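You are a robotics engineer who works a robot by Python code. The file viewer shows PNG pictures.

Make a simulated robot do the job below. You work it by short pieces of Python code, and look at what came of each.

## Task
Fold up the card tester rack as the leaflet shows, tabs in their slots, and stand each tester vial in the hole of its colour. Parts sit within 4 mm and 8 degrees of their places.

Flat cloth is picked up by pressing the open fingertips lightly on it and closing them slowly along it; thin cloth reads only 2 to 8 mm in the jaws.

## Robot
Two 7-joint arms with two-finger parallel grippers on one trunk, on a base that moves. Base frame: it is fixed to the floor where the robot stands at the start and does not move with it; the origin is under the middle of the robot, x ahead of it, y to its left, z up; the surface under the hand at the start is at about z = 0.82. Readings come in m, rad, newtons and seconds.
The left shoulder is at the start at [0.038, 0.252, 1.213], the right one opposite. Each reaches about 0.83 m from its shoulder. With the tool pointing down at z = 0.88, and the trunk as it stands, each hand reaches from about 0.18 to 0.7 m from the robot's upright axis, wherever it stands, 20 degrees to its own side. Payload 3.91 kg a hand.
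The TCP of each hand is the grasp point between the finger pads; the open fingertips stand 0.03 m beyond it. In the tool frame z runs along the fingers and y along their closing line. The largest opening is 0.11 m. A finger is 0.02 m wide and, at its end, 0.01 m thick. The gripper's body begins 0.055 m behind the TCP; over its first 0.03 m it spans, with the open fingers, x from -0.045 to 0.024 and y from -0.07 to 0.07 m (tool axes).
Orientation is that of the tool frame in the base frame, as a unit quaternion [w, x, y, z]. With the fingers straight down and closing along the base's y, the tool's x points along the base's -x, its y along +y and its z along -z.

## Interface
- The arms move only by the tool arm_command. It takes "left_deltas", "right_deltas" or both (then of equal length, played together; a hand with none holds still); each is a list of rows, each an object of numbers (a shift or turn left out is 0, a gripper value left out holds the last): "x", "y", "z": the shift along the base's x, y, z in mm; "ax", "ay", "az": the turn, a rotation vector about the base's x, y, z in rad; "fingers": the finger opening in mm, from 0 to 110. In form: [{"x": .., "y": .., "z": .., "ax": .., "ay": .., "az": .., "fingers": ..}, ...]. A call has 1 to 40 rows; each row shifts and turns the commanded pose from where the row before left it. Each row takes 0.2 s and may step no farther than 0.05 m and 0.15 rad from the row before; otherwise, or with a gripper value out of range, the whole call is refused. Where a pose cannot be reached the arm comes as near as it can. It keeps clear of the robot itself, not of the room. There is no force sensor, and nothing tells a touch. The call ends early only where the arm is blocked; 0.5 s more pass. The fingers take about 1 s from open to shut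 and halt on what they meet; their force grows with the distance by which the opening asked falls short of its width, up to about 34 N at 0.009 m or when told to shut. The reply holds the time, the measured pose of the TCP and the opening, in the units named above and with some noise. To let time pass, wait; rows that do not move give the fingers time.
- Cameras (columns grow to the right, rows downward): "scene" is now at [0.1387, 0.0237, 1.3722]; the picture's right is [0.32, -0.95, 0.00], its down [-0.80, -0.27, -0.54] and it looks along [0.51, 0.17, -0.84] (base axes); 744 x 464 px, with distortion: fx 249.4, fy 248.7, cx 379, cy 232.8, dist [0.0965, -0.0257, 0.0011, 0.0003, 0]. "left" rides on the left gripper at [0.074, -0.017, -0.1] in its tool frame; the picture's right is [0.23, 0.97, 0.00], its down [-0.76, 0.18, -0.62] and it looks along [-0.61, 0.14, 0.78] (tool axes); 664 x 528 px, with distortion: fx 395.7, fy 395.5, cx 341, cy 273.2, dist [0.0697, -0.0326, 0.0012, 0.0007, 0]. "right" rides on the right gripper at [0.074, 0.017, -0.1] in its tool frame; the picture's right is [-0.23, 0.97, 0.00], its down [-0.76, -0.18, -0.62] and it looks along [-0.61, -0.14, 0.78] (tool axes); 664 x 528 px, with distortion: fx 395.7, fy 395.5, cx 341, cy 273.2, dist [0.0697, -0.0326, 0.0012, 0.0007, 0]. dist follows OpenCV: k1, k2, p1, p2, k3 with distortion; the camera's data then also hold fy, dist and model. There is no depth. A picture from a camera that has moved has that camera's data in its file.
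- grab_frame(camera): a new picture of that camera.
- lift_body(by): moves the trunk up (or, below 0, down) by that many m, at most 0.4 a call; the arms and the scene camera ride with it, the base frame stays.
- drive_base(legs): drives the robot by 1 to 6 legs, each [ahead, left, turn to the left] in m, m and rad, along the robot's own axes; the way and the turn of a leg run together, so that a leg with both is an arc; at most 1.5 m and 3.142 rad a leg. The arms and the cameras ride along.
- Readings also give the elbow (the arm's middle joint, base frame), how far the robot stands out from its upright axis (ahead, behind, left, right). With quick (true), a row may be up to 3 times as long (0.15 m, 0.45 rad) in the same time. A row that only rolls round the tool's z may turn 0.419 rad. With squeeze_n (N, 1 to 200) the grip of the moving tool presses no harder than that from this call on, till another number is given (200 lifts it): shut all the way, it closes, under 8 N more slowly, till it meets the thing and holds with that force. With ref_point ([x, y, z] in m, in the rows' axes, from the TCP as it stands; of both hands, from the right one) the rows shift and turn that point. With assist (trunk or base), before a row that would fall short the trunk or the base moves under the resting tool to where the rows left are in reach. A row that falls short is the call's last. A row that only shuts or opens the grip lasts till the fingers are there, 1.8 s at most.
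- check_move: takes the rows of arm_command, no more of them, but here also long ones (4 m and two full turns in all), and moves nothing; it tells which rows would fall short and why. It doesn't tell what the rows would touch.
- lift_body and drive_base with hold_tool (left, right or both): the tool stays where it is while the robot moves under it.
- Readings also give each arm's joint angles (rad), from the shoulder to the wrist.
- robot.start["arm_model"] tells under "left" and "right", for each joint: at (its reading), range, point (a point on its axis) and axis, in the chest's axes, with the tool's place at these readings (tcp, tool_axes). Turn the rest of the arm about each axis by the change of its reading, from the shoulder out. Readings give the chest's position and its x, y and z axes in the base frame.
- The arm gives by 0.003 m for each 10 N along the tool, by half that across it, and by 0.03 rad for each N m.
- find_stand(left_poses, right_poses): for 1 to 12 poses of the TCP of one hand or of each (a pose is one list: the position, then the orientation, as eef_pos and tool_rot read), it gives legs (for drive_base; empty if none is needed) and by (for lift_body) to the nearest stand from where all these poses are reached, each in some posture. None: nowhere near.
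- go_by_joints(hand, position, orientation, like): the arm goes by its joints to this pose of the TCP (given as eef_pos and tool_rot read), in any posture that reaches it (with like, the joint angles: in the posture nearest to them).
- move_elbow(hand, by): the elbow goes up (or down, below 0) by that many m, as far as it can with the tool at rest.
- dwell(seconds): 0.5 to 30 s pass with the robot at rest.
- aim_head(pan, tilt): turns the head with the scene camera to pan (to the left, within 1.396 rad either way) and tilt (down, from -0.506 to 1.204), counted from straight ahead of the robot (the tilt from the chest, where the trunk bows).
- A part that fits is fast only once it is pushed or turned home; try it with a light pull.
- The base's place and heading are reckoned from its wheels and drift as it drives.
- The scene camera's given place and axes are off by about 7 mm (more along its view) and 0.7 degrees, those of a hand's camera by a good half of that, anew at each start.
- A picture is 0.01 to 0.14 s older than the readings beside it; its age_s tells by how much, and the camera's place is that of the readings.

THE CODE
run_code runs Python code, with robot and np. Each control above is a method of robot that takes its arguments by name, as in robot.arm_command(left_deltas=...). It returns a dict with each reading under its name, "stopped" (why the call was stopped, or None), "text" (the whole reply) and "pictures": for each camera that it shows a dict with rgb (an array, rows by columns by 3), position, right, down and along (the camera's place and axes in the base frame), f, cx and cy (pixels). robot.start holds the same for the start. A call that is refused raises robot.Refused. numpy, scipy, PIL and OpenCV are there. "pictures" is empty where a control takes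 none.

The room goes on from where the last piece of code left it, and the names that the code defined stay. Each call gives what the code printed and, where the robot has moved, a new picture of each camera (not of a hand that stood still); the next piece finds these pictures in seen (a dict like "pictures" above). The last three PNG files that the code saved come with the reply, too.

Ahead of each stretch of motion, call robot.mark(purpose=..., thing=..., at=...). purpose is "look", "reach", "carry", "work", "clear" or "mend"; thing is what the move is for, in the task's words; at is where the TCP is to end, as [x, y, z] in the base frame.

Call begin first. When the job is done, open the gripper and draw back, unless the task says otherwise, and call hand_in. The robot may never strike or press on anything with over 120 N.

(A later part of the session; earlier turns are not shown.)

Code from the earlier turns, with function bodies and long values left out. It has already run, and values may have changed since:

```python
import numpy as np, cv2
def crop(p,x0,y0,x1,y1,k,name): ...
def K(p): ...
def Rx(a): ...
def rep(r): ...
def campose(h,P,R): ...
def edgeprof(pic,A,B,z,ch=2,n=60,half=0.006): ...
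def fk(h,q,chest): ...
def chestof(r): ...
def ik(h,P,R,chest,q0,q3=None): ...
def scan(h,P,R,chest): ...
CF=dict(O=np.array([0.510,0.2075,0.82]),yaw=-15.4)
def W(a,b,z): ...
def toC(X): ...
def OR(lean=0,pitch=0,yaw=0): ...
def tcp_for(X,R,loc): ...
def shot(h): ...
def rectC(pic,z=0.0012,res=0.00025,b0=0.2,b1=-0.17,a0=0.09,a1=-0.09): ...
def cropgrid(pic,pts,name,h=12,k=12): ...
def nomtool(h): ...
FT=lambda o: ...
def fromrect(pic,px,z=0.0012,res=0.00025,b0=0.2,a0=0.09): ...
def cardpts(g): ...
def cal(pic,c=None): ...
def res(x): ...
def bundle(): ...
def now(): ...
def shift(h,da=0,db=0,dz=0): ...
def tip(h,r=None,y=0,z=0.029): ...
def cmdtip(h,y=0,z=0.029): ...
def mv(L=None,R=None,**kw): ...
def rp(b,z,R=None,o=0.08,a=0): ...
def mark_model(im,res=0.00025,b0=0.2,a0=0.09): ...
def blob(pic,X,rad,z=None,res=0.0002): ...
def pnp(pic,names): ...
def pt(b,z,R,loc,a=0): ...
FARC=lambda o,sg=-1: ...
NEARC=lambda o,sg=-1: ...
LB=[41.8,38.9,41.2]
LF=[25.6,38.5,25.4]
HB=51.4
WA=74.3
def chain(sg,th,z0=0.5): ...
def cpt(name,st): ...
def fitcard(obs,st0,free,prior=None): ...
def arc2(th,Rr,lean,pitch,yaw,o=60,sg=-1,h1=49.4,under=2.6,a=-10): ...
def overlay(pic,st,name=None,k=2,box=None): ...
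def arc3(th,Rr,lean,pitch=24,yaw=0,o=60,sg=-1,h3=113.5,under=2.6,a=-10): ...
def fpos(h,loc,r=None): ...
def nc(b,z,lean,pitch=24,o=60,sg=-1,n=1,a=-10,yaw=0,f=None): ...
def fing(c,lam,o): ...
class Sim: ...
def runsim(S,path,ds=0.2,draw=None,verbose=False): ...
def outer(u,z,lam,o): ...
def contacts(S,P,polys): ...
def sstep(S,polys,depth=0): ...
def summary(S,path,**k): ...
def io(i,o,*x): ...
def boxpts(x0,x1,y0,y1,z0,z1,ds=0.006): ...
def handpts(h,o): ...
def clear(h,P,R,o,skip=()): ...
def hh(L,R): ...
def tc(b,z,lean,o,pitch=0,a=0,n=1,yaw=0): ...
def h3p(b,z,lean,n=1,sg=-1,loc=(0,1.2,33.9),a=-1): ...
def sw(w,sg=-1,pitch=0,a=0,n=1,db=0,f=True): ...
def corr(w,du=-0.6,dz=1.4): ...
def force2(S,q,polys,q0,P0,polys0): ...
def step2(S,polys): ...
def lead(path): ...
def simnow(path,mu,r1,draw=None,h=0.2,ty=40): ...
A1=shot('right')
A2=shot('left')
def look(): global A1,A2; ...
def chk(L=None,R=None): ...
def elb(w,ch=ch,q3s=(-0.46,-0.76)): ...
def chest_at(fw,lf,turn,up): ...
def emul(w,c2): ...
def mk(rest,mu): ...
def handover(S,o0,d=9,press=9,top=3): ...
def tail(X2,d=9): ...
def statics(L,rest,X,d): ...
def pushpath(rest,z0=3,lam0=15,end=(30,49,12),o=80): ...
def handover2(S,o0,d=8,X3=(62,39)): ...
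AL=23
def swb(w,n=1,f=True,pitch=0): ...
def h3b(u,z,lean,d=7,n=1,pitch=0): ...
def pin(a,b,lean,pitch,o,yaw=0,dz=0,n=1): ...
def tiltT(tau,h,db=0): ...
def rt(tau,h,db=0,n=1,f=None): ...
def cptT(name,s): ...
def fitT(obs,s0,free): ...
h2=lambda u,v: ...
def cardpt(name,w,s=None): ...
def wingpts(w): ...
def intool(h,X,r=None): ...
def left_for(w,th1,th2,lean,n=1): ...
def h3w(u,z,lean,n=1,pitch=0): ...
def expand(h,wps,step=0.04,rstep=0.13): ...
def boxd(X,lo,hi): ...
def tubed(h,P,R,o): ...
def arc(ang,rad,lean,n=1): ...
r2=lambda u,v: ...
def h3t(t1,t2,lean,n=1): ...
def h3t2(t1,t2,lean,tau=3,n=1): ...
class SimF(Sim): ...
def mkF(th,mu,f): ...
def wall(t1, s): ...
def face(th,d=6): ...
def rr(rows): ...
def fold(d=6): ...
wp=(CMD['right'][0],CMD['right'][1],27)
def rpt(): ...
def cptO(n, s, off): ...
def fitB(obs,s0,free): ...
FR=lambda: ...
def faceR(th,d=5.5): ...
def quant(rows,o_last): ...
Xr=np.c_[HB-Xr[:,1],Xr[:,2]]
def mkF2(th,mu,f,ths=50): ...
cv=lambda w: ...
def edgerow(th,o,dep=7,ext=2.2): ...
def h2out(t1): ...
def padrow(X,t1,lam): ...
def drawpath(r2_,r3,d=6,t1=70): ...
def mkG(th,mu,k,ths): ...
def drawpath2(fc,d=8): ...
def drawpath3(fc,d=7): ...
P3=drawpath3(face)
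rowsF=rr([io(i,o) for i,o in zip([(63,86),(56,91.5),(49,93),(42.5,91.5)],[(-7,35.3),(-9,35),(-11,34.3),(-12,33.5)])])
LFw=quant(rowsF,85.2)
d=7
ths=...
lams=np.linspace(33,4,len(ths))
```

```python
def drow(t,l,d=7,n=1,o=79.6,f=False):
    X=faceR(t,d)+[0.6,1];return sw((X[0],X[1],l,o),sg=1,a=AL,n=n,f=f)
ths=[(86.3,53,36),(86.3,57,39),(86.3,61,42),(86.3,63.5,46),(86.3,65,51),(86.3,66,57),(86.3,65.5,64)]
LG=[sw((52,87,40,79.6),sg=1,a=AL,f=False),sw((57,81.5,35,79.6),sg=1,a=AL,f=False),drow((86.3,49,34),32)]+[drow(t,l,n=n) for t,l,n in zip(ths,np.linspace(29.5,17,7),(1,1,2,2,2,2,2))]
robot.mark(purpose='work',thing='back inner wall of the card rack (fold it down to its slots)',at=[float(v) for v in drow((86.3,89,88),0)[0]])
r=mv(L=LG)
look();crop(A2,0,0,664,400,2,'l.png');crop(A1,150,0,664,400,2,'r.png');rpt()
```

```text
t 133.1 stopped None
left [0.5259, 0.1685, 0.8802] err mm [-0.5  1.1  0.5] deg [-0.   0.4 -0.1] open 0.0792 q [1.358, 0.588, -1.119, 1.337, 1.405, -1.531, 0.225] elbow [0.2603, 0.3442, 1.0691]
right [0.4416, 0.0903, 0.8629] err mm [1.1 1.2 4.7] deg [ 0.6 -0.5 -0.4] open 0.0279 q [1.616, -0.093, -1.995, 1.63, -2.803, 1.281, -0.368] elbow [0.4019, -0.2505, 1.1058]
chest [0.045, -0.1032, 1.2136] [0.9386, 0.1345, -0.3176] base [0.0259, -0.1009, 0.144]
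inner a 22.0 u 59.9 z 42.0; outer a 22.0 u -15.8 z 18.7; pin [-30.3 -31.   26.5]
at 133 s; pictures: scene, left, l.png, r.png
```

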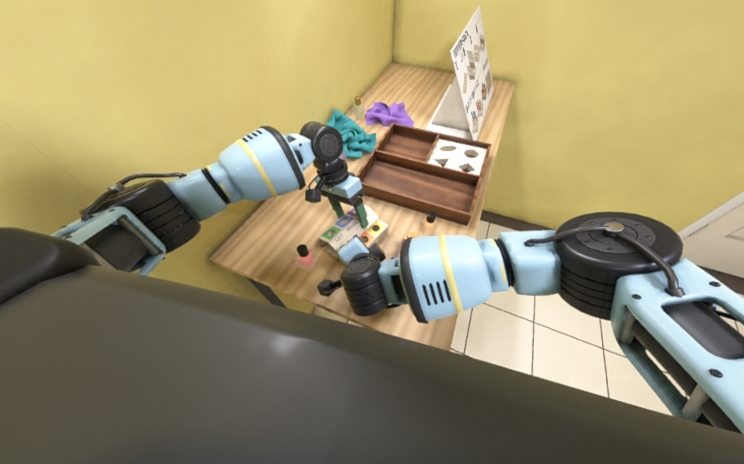

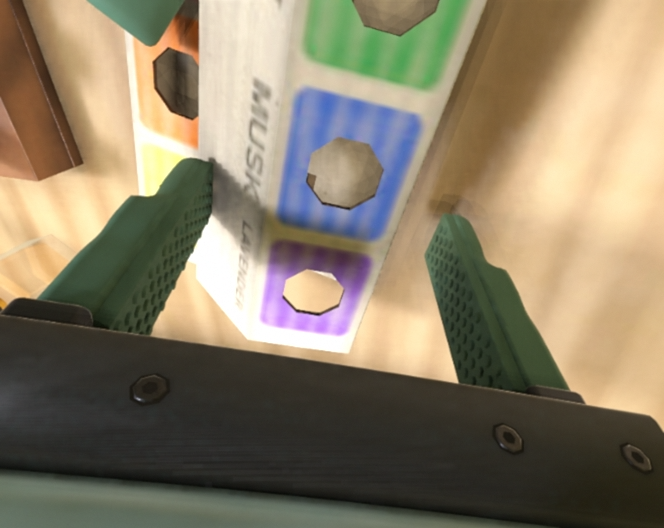

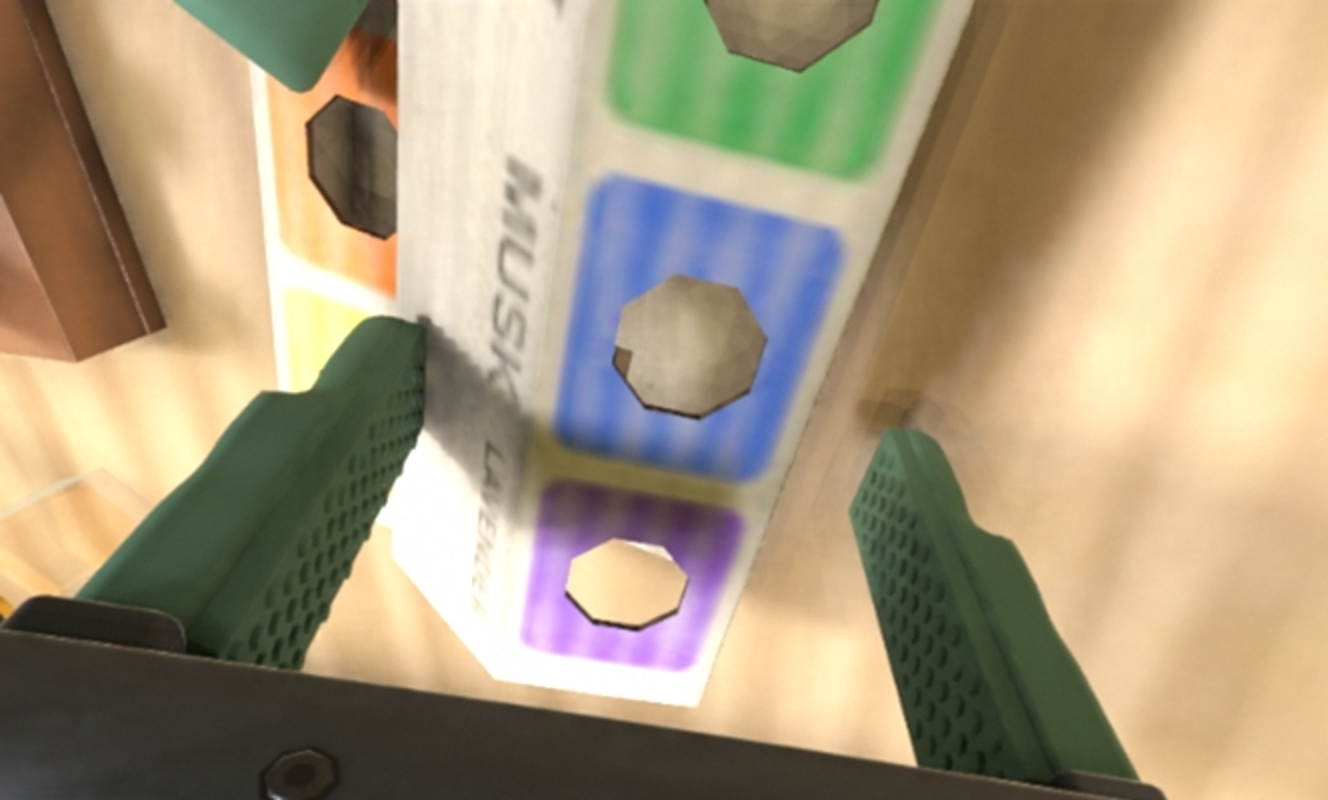

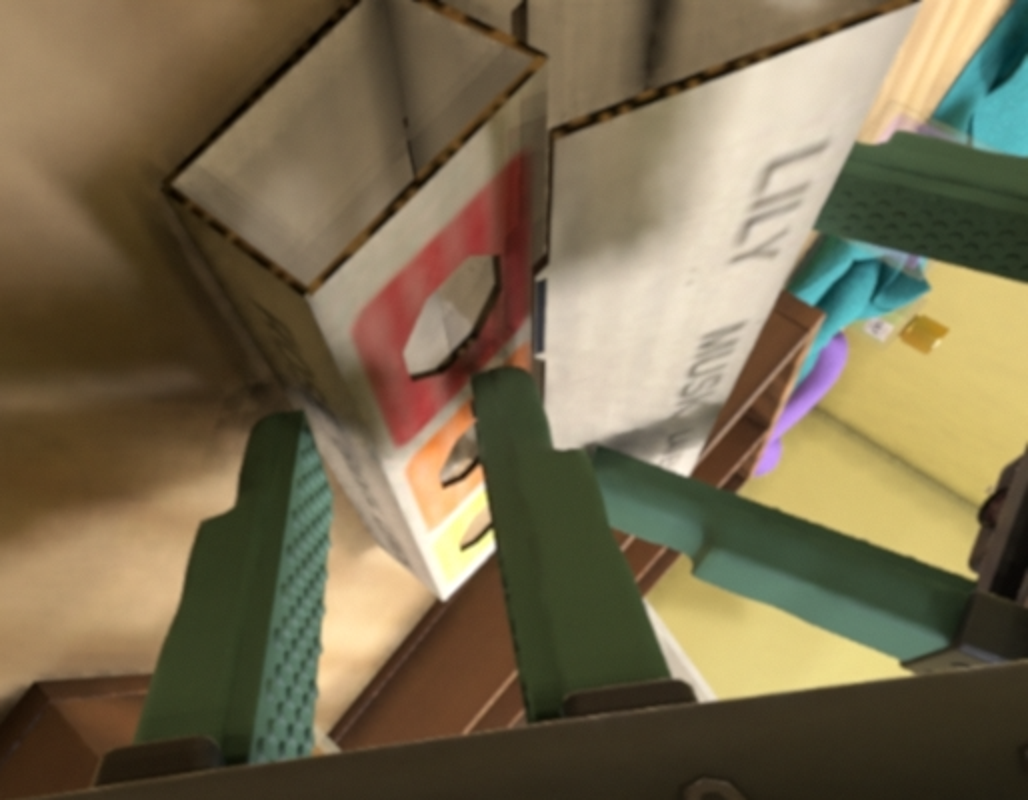

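```python
obs=[(A2,(1,3,WA),h2(391,556),1.7),(A2,(1,2,WA),h2(495,679),1.7),(A2,(1,1,WA),h2(697,707),1.7),(A2,(1,1,0,19.4),h2(689,346),1.7),(A2,(1,1,45.5,19.4),h2(627,584),1.7),
(A1,(1,3,-WA),r2(554,136),1.7),(A1,(1,3,-53),r2(549,266),1.7),(A1,(1,2,-WA),r2(918,3),1.7)]+FR()
sB=fitB(obs,[0,0,0,90.5,90,91,86,66,64,0,-1],[0,1,2,6,7,8,10])
print(faceR(sB[6:9],-2.2),faceR(sB[6:9],0),faceR(sB[6:9],7))
```

```text
state [-1.   0.5  0.2 90.5 90.  91.  88.4 74.3 47.4  0.  -0.6] res [-0.5  0.6 -0.3  1.   0.   3.1 -0.9  3.4  0.4  3.5 -4.9  3.7 -3.  -1.1  4.2 -3.4 -3.6 -2.6  1.3  1.1 -0.1 -0.5 -0.6 -0.9]
  chain [(-0.5, -0.6), (-1.7, 41.2), (35.4, 52.8), (71.0, 32.2)]
[74.345  32.1103] [72.4412 33.2127] [66.3834 36.7203]
at 133 s; pictures: none, as the robot has not moved
```

```python
from scipy.optimize import brentq
def tabpt(th):
    P,ds=chain(1,th,-0.8);p=P[3]+ds[2]*2.2;return np.array([HB-p[0],p[1]])
T1=88
def ontop(t3,z=26.4): return brentq(lambda t2:tabpt((T1,t2,t3))[1]-z,30,120)
X0=np.array([59.9,42.0]);best=min(np.arange(5,25,0.25),key=lambda d:np.linalg.norm(faceR((88.4,74.3,47.4),d)+[-0.5,1.3]-X0));print('d',best,faceR((88.4,74.3,47.4),best))
dd=15
thsH=[(T1,76,50),(T1,ontop(54)-0.5,54),(T1,ontop(60),60),(T1,ontop(67),67),(T1,ontop(74),74),(T1,ontop(80),80),(T1,71,84),(T1,76,86),(T1,82,87),(T1,87,87)]
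for t in thsH: print(np.round(t,1),tabpt(t).round(1),(faceR(t,dd)+[-0.5,1.3]).round(1))
class SimL(Sim):
    def mom(S,i,t):
        if i==0:
            e=2000*(t-S.r[0]);c=max(-150,min(150,e));return c,(e-c)/2000
        return S.kk[i]*(t-S.r[i]),0
for mu in(0.5,0.7,1.0,1.3):
    kap=(53.3-28.6*mu)/27/1.7
    S=SimL([41.8,38.9,43.4],(88.4,52,34),mu,fb=40,obst=[(62.5,-1),(104.5,-1),(104.5,26.2),(62.5,26.2)]);S.kk=[0,60*kap,60];S.q[:3]=np.radians((88.4,74.3,47.4))
    path=[tuple(face(t,dd)+[0,-0.1])+(15-1.2*i,79.6) for i,t in enumerate([(88.4,74.3,47.4)]+thsH)]
    print(mu,summary(S,path))
```

```text
d 14.25 [60.1415 40.3066]
[88 76 50] [71.9 27.4] [58.1 39.6]
[88.  74.4 54. ] [70.6 27. ] [57.2 39.7]
[88. 72. 60.] [68.3 26.4] [55.8 39.9]
[88.  68.7 67. ] [65.7 26.4] [53.9 40.6]
[88.  65.4 74. ] [62.7 26.4] [51.8 41.3]
[88.  62.7 80. ] [59.9 26.4] [49.9 41.9]
[88 71 84] [54.6 16.2] [47.8 33.4]
[88 76 86] [50.8 10.9] [46.  28.8]
[88 82 87] [46.6  5.4] [43.9 23.7]
[88 87 87] [43.3  1.4] [42.1 19.8]
0.5 88/76/49 88/77/49 88/77/50 87/75/56 86/73/62 86/71/67 71/108/20 69/125/-10 74/138/-42 68/138/-16 tip 62,15
0.7 88/76/49 88/77/49 88/77/51 87/75/56 86/73/62 86/71/68 71/108/20 69/125/-11 74/139/-42 71/111/48 tip 53,4
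1.0 88/77/49 88/76/50 87/76/52 87/74/58 86/72/64 86/70/69 70/108/21 68/126/-11 72/139/-39 71/113/44 tip 54,4
1.3 88/77/48 87/76/51 87/75/56 87/72/62 86/69/68 86/67/73 86/75/78 86/80/80 86/86/81 86/90/81 tip 45,2
at 133 s; pictures: none, as the robot has not moved
```

```python
thsH=[(T1,76,50),(T1,74.4,54),(T1,ontop(60),60),(T1,ontop(67),67),(T1,ontop(74),74),(T1,ontop(80),80),(T1,ontop(86)+0.5,86)]
def hrow(t,l,d=14.3,n=2,off=(0.5,0.6),o=79.6,f=False):
    X=faceR(t,d)+off;return sw((X[0],X[1],l,o),sg=1,a=AL,n=n,f=f)
LH=[hrow(t,l,n=1 if i<2 else 2) for i,(t,l) in enumerate(zip(thsH,np.linspace(16,9,7)))]
r=mv(L=LH)
look();crop(A2,0,0,664,400,2,'l.png');crop(A1,150,0,664,400,2,'r.png');rpt()
```

```text
t 135.9 stopped None
left [0.5308, 0.1769, 0.8847] err mm [ 2.   0.8 -0.5] deg [-0.1  0.3 -0.1] open 0.0796 q [1.393, 0.593, -1.161, 1.389, 1.302, -1.559, 0.291] elbow [0.2641, 0.347, 1.0769]
right [0.4417, 0.0904, 0.8629] err mm [1.2 1.3 4.7] deg [ 0.6 -0.5 -0.4] open 0.0279 q [1.616, -0.093, -1.995, 1.628, -2.803, 1.279, -0.368] elbow [0.4019, -0.2505, 1.1058]
chest [0.0449, -0.1034, 1.2136] [0.9387, 0.1345, -0.3174] base [0.0259, -0.1009, 0.144]
inner a 24.5 u 48.0 z 40.3; outer a 24.6 u -30.6 z 27.6; pin [-30.3 -30.9  26.5]
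at 136 s; pictures: scene, left, l.png, r.png
```

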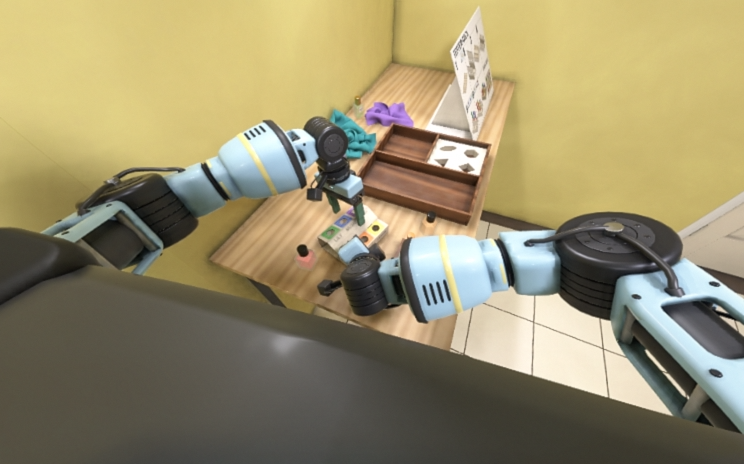

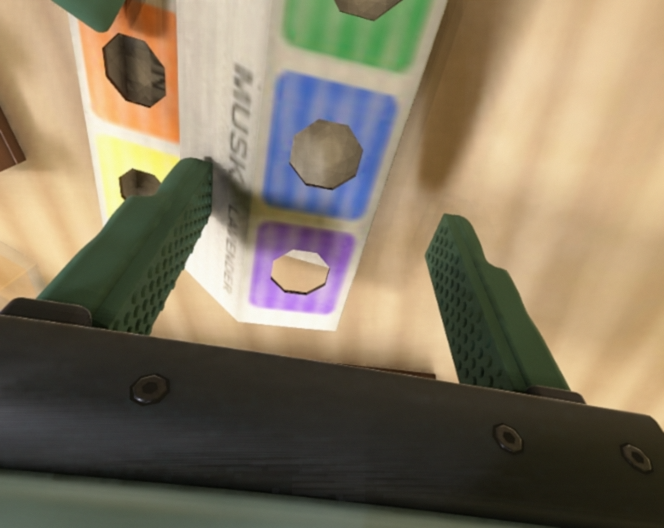

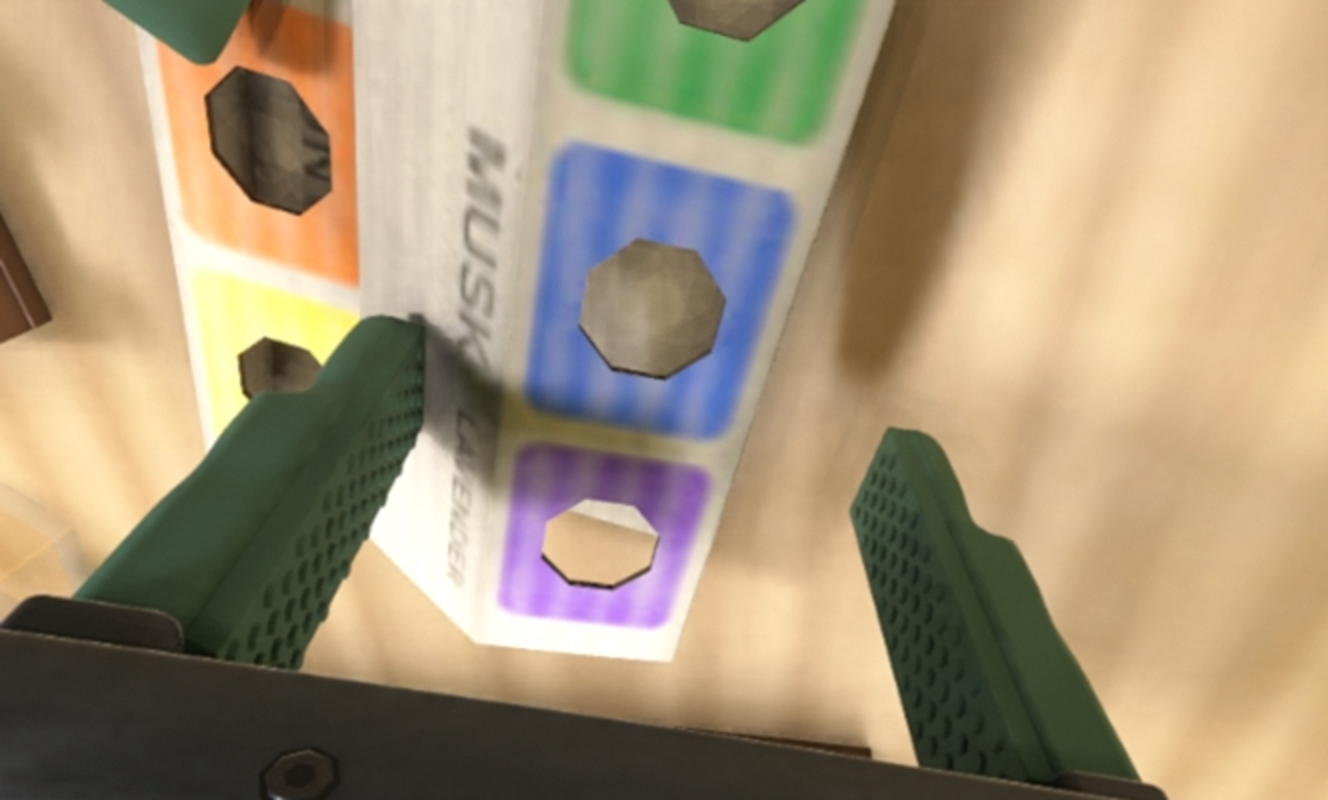

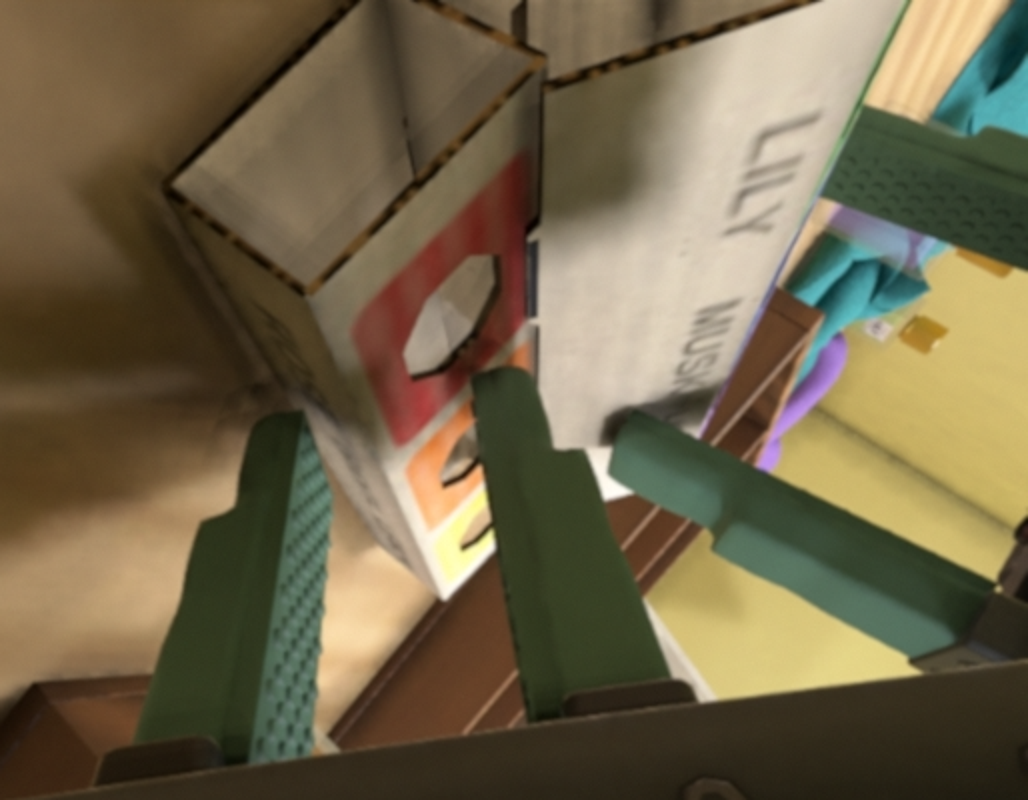

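```python
obs=[(A2,(1,2,WA),h2(475,643),1.7),(A2,(1,1,WA),h2(672,661),1.7),(A2,(1,1,0,19.4),h2(652,309),1.7),(A2,(1,1,45.5,19.4),h2(600,544),1.7),
(A1,(1,3,-WA),r2(545,91),1.7),(A1,(1,3,-53),r2(540,227),1.7),(A1,(1,3,WA),r2(607,501),1.7)][:6]+[(A2,(-1,1,0,19.4),h2(268,141))]+FR()
sB=fitB(obs,[0,0,0,90.5,90,91,86,76,54,0,-1],[0,1,2,6,7,8,10])
print(faceR(sB[6:9],-2.2),faceR(sB[6:9],0),[faceR(sB[6:9],d).round(1) for d in(15,20,25)],tabpt(sB[6:9]))
crop(A1,380,20,480,200,7,'r.png')
```

```text
state [-1.4  1.1  0.6 90.5 90.  91.  83.  82.9 47.7  0.  -0.4] res [-0.5  1.8  0.8  2.8 -0.3 -0.1  1.2  2.5 -2.   2.4  0.5 -2.1 -1.5 -0.2 -3.4 -2.3  1.5  1.5  0.1 -1.2 -0.  -1.4]
  chain [(-1.4, -0.4), (-6.5, 41.0), (31.3, 50.6), (65.6, 27.8)]
[69.7355 27.4536] [67.9011 28.6682] [array([55.4, 36.9]), array([51.2, 39.7]), array([47.1, 42.5])] [68.7969 26.2361]
at 136 s; pictures: r.png
```

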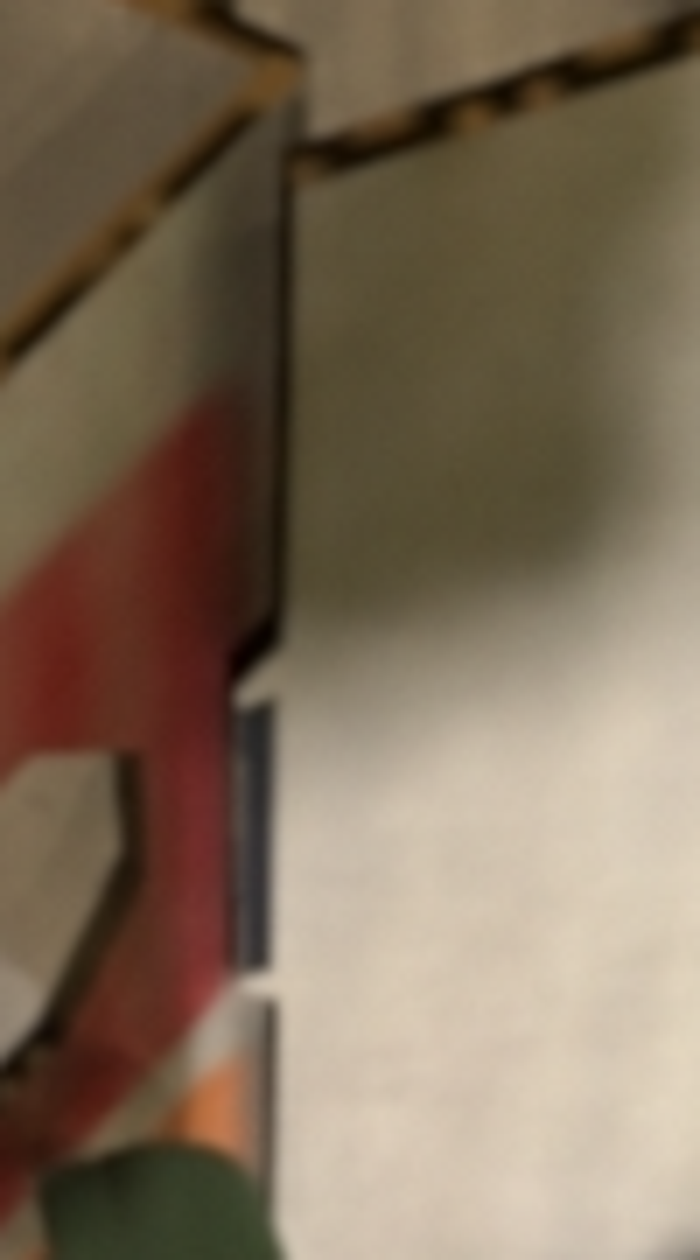

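```python
X=faceR((T1,ontop(86)+0.5,86),14.3)+(0.5,0.6);print('cmd now',X)
def prow(u,z,l,o=79.6,n=1,f=False): return sw((u,z,l,o),sg=1,a=AL,n=n,f=f)
LI=[prow(X[0]-1.5,X[1]-2,9),prow(X[0]-5,X[1]-3,8.5,n=2),prow(X[0]-9,X[1]-3.8,8,n=2)]
r=mv(L=LI)
look();crop(A2,0,0,664,400,2,'l.png');crop(A1,150,0,664,400,2,'r.png');rpt()
```

```text
cmd now [49.213  40.7211]
t 137.4 stopped None
left [0.5314, 0.1834, 0.8832] err mm [ 0.2 -1.   1. ] deg [-0.1  0.2 -0.1] open 0.0796 q [1.391, 0.599, -1.166, 1.382, 1.285, -1.553, 0.281] elbow [0.2652, 0.3471, 1.0782]
right [0.4417, 0.0905, 0.8628] err mm [1.2 1.4 4.6] deg [ 0.6 -0.5 -0.4] open 0.0279 q [1.616, -0.093, -1.995, 1.628, -2.803, 1.279, -0.368] elbow [0.4019, -0.2505, 1.1058]
chest [0.0449, -0.1033, 1.2136] [0.9387, 0.1345, -0.3175] base [0.0259, -0.1008, 0.146]
inner a 23.4 u 41.2 z 38.0; outer a 23.4 u -37.6 z 26.8; pin [-30.3 -30.8  26.4]
at 137 s; pictures: scene, left, l.png, r.png
```

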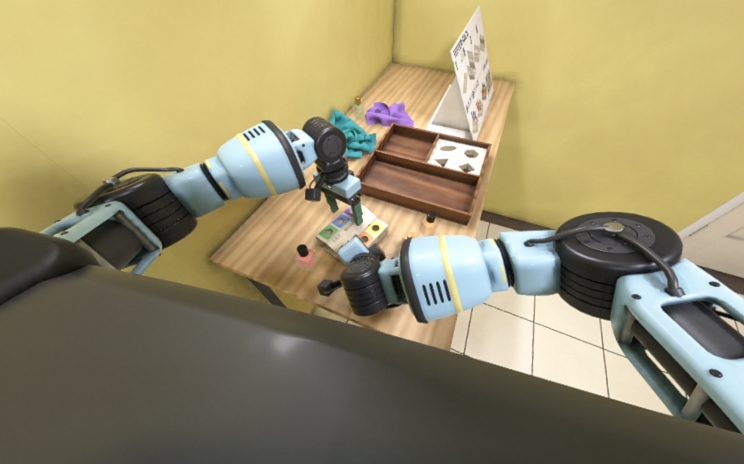

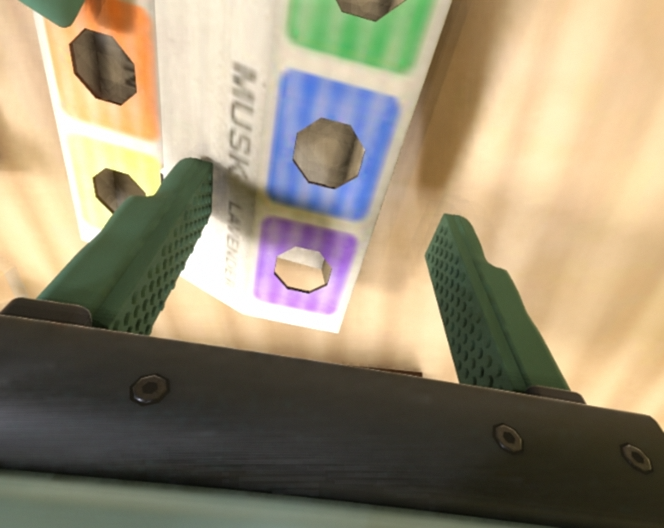

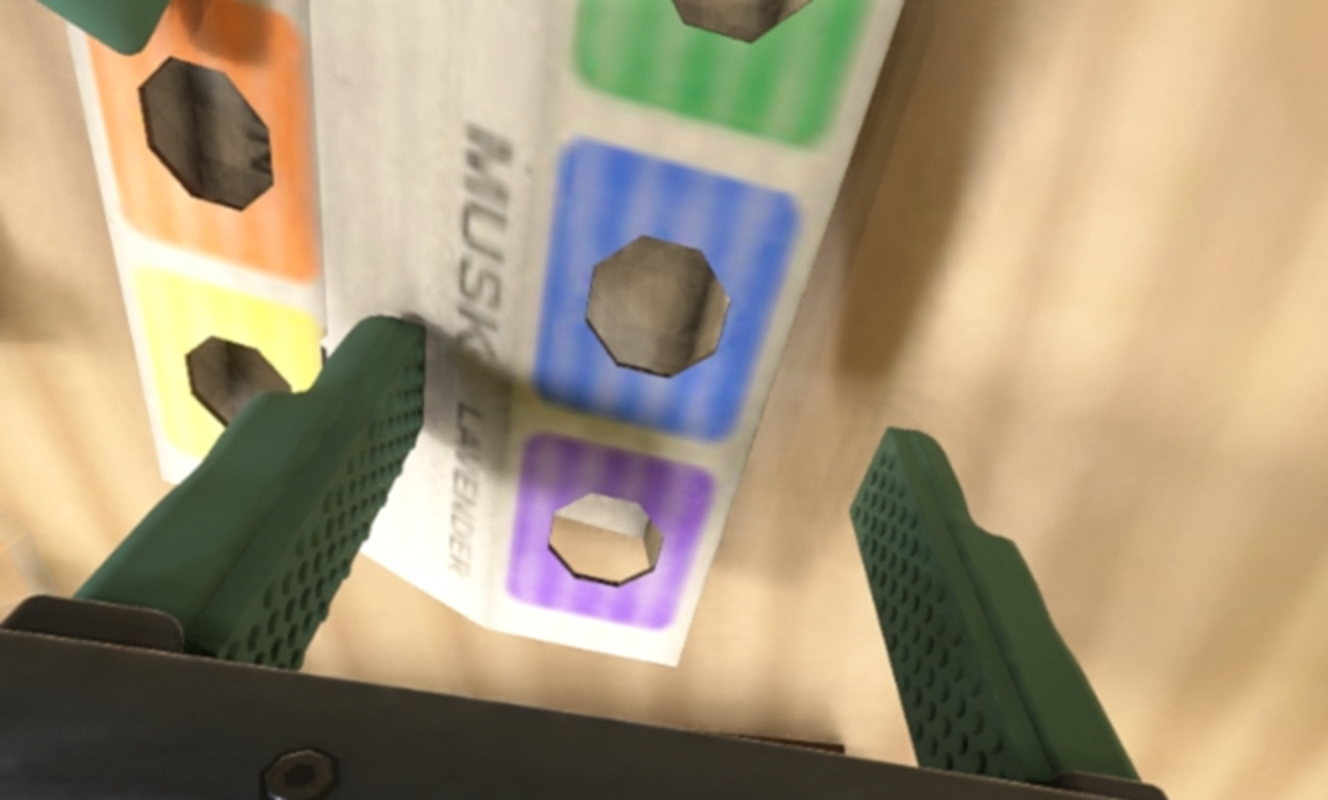

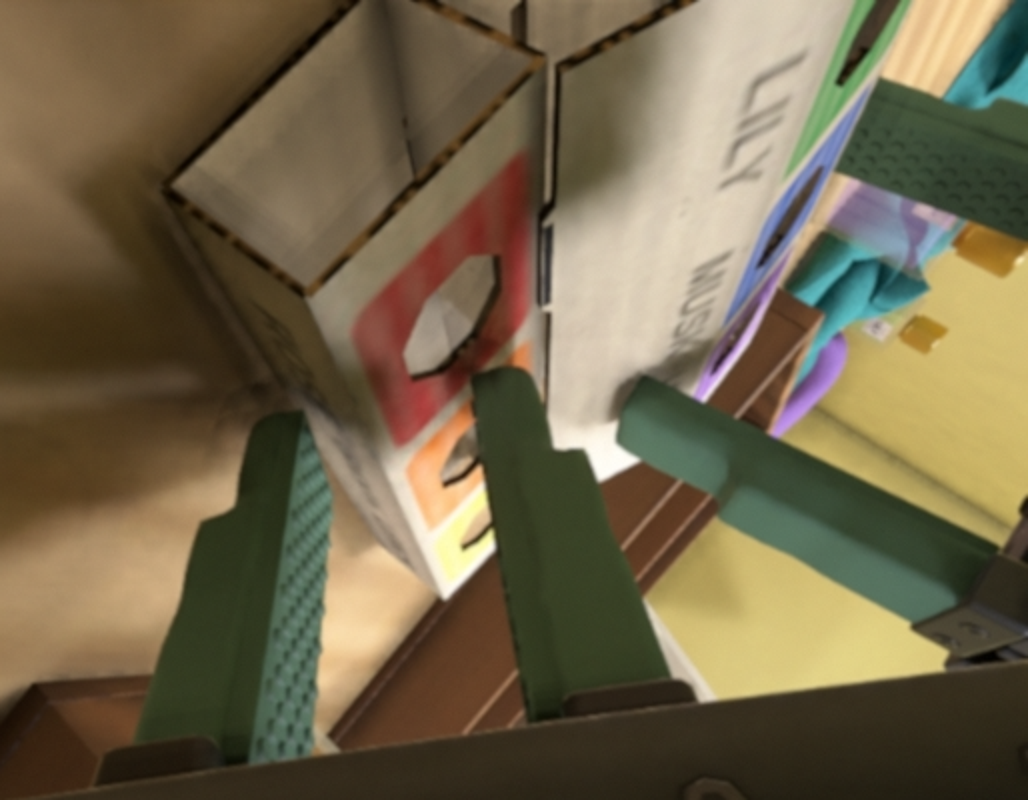

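```python
import inspect
print(CF)
rpt()
```

```text
{'O': array([0.4943, 0.138 , 0.8216]), 'yaw': np.float64(-15.632341719199346)}
inner a 23.4 u 41.2 z 38.0; outer a 23.4 u -37.6 z 26.8; pin [-30.3 -30.8  26.4]
at 137 s; pictures: none, as the robot has not moved
```

```python
look()
crop(A2,0,0,664,528,2,'l.png')
crop(A1,150,0,664,400,2,'r.png')
S=shot('scene'); crop(S,200,60,520,340,4,'s.png')
```

```text
at 137 s; pictures: l.png, r.png, s.png
```

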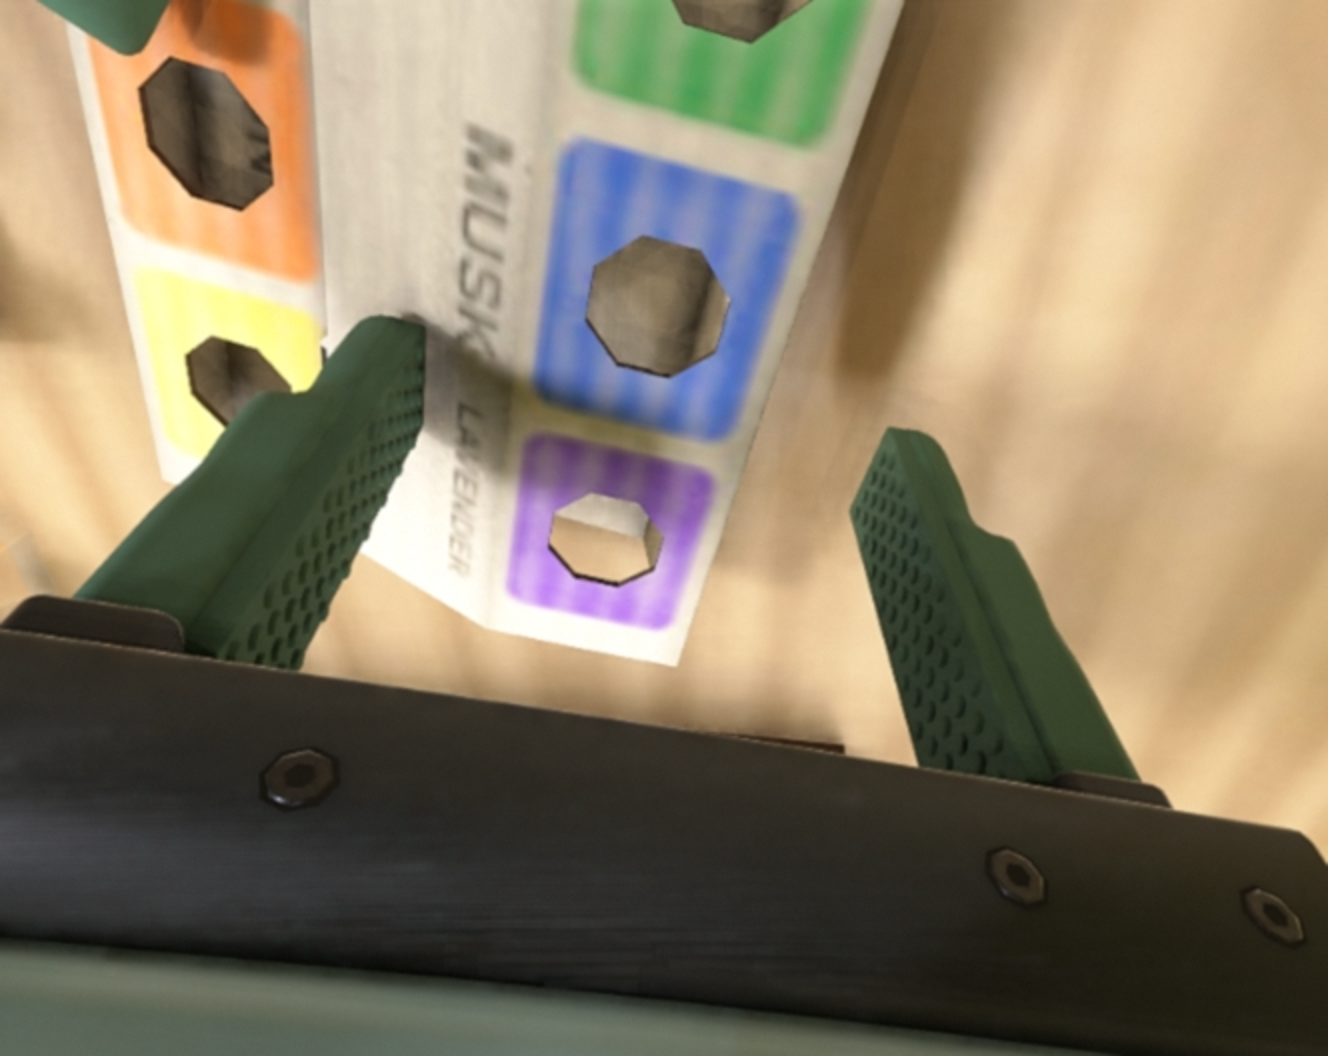

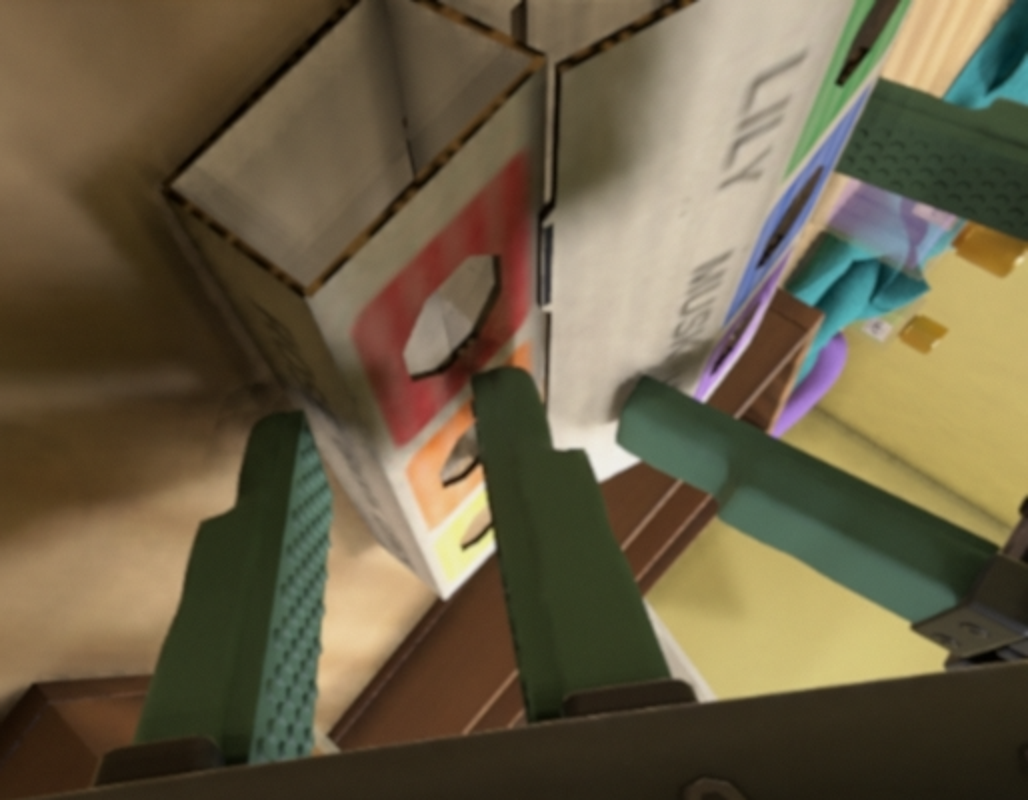

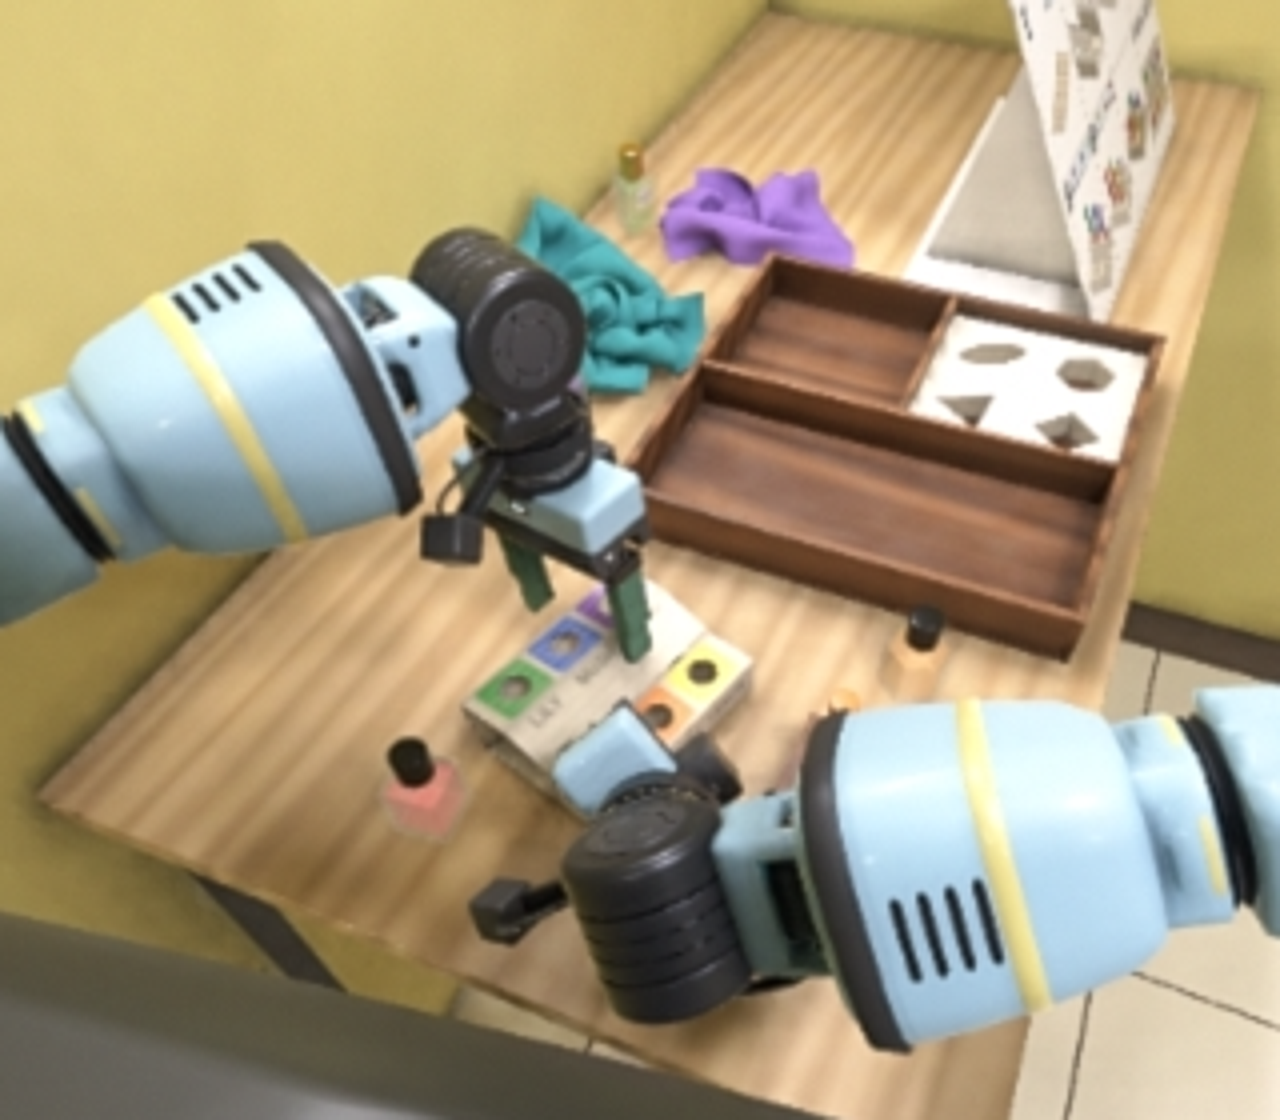

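```python
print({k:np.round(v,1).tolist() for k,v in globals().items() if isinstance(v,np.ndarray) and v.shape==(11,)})
print(LB,LF,HB,WA)
obs=FR()+[(A2,(1,2,WA),h2(487,628),1.7),(A2,(1,1,WA),h2(677,666),1.7),(A2,(1,1,0,19.4),h2(658,306),1.0),(A2,(1,1,45.5,19.4),h2(606,539),1.0),(A1,(1,3,-WA),r2(561,68),1.0)]
s0=[-1.4,1.1,0.6,90,90,90,74,100,35,0,-0.5]
s=fitB(obs,s0,[0,1,2,6,7,8,10])
crop(A1,380,0,480,240,6,'r.png')
crop(A2,100,100,260,300,6,'l.png')
```

```text
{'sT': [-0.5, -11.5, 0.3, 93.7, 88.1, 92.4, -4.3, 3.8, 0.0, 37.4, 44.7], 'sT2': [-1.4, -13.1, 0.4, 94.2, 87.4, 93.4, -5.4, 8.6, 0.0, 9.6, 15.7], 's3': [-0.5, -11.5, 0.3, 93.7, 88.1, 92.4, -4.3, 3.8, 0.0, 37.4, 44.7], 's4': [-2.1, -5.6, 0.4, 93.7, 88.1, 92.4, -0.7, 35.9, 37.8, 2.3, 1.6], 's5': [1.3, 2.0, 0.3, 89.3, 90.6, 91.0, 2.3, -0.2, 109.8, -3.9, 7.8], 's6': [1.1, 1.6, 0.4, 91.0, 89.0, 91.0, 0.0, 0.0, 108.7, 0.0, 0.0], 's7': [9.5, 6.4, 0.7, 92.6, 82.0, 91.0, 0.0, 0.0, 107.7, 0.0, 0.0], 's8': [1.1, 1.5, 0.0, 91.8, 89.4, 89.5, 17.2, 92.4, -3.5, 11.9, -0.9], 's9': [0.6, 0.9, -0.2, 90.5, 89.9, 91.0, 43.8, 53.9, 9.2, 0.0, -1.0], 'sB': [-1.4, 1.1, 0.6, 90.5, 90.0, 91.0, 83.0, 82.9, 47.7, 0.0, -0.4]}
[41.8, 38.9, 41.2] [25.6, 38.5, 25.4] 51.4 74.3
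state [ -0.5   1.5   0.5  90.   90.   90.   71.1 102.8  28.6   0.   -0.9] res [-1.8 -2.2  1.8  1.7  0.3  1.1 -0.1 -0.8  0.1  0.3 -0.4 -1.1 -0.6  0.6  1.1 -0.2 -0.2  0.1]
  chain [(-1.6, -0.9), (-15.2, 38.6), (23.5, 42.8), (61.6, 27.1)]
at 137 s; pictures: r.png, l.png
```

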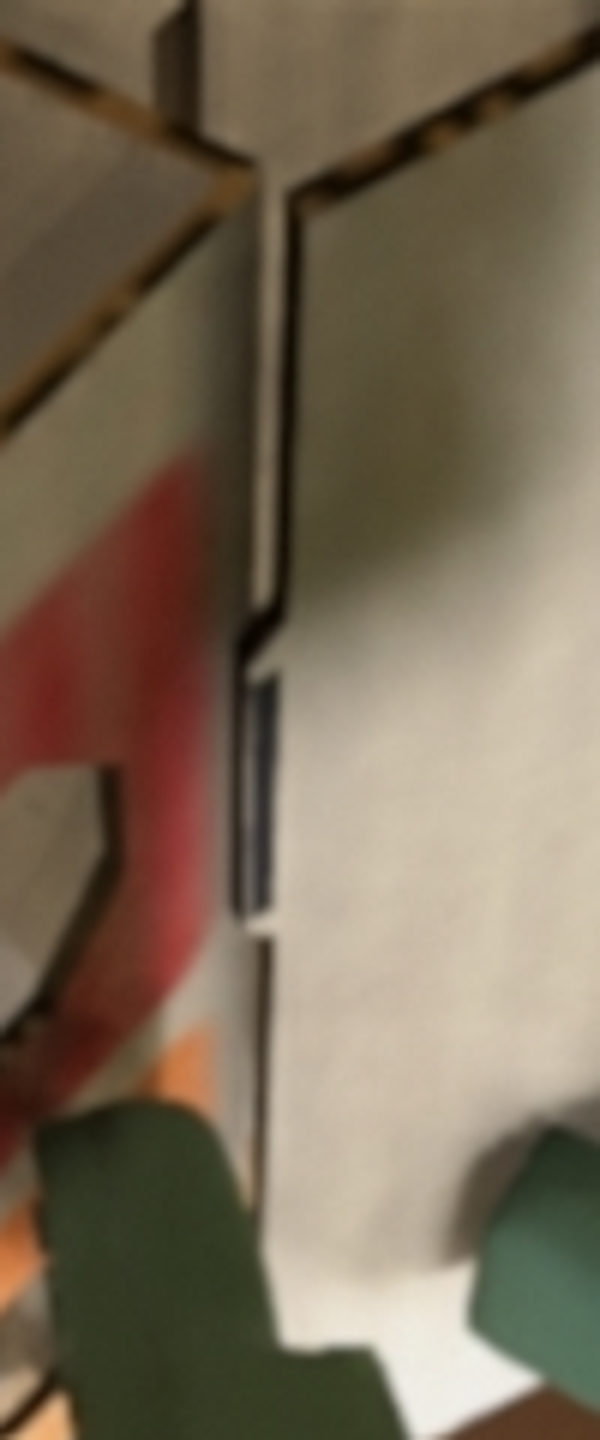

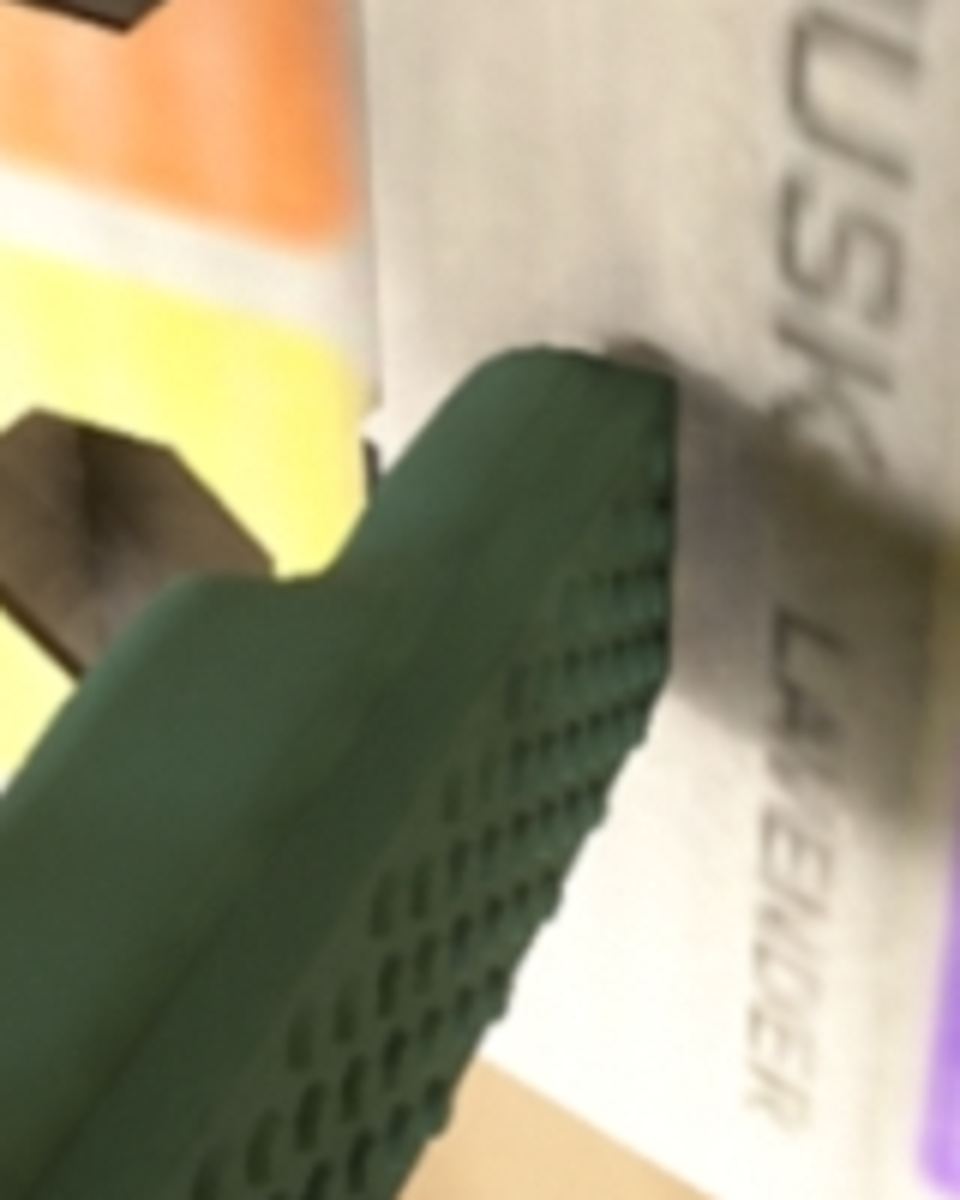

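```python
sB=s.copy()
wps=[prow(38.2,36.2,8,n=1),prow(36.2,35.2,8,n=1),prow(35.8,34.0,8,n=1)]
robot.mark(purpose='work',thing='back wing of the card rack',at=[float(v) for v in wps[-1][0]])
r=mv(wps,None)
rpt();look()
crop(A2,0,0,664,528,2,'l.png')
crop(A1,150,0,664,400,2,'r.png')
crop(A1,380,0,480,240,6,'r6.png')
```

```text
t 138.8 stopped None
left [0.5321, 0.1894, 0.8794] err mm [-0.2  0.7  0.1] deg [ 0.3  0.1 -0.1] open 0.0792 q [1.389, 0.599, -1.166, 1.372, 1.281, -1.548, 0.269] elbow [0.2645, 0.3488, 1.0761]
right [0.4417, 0.0905, 0.8628] err mm [1.2 1.4 4.6] deg [ 0.6 -0.5 -0.4] open 0.0279 q [1.616, -0.093, -1.995, 1.63, -2.803, 1.279, -0.368] elbow [0.4019, -0.2505, 1.1058]
chest [0.045, -0.1032, 1.2135] [0.9386, 0.1345, -0.3176] base [0.0259, -0.1008, 0.144]
inner a 22.4 u 34.9 z 33.9; outer a 22.5 u -43.6 z 23.2; pin [-30.3 -30.8  26.4]
at 139 s; pictures: scene, left, l.png, r.png, r6.png
```

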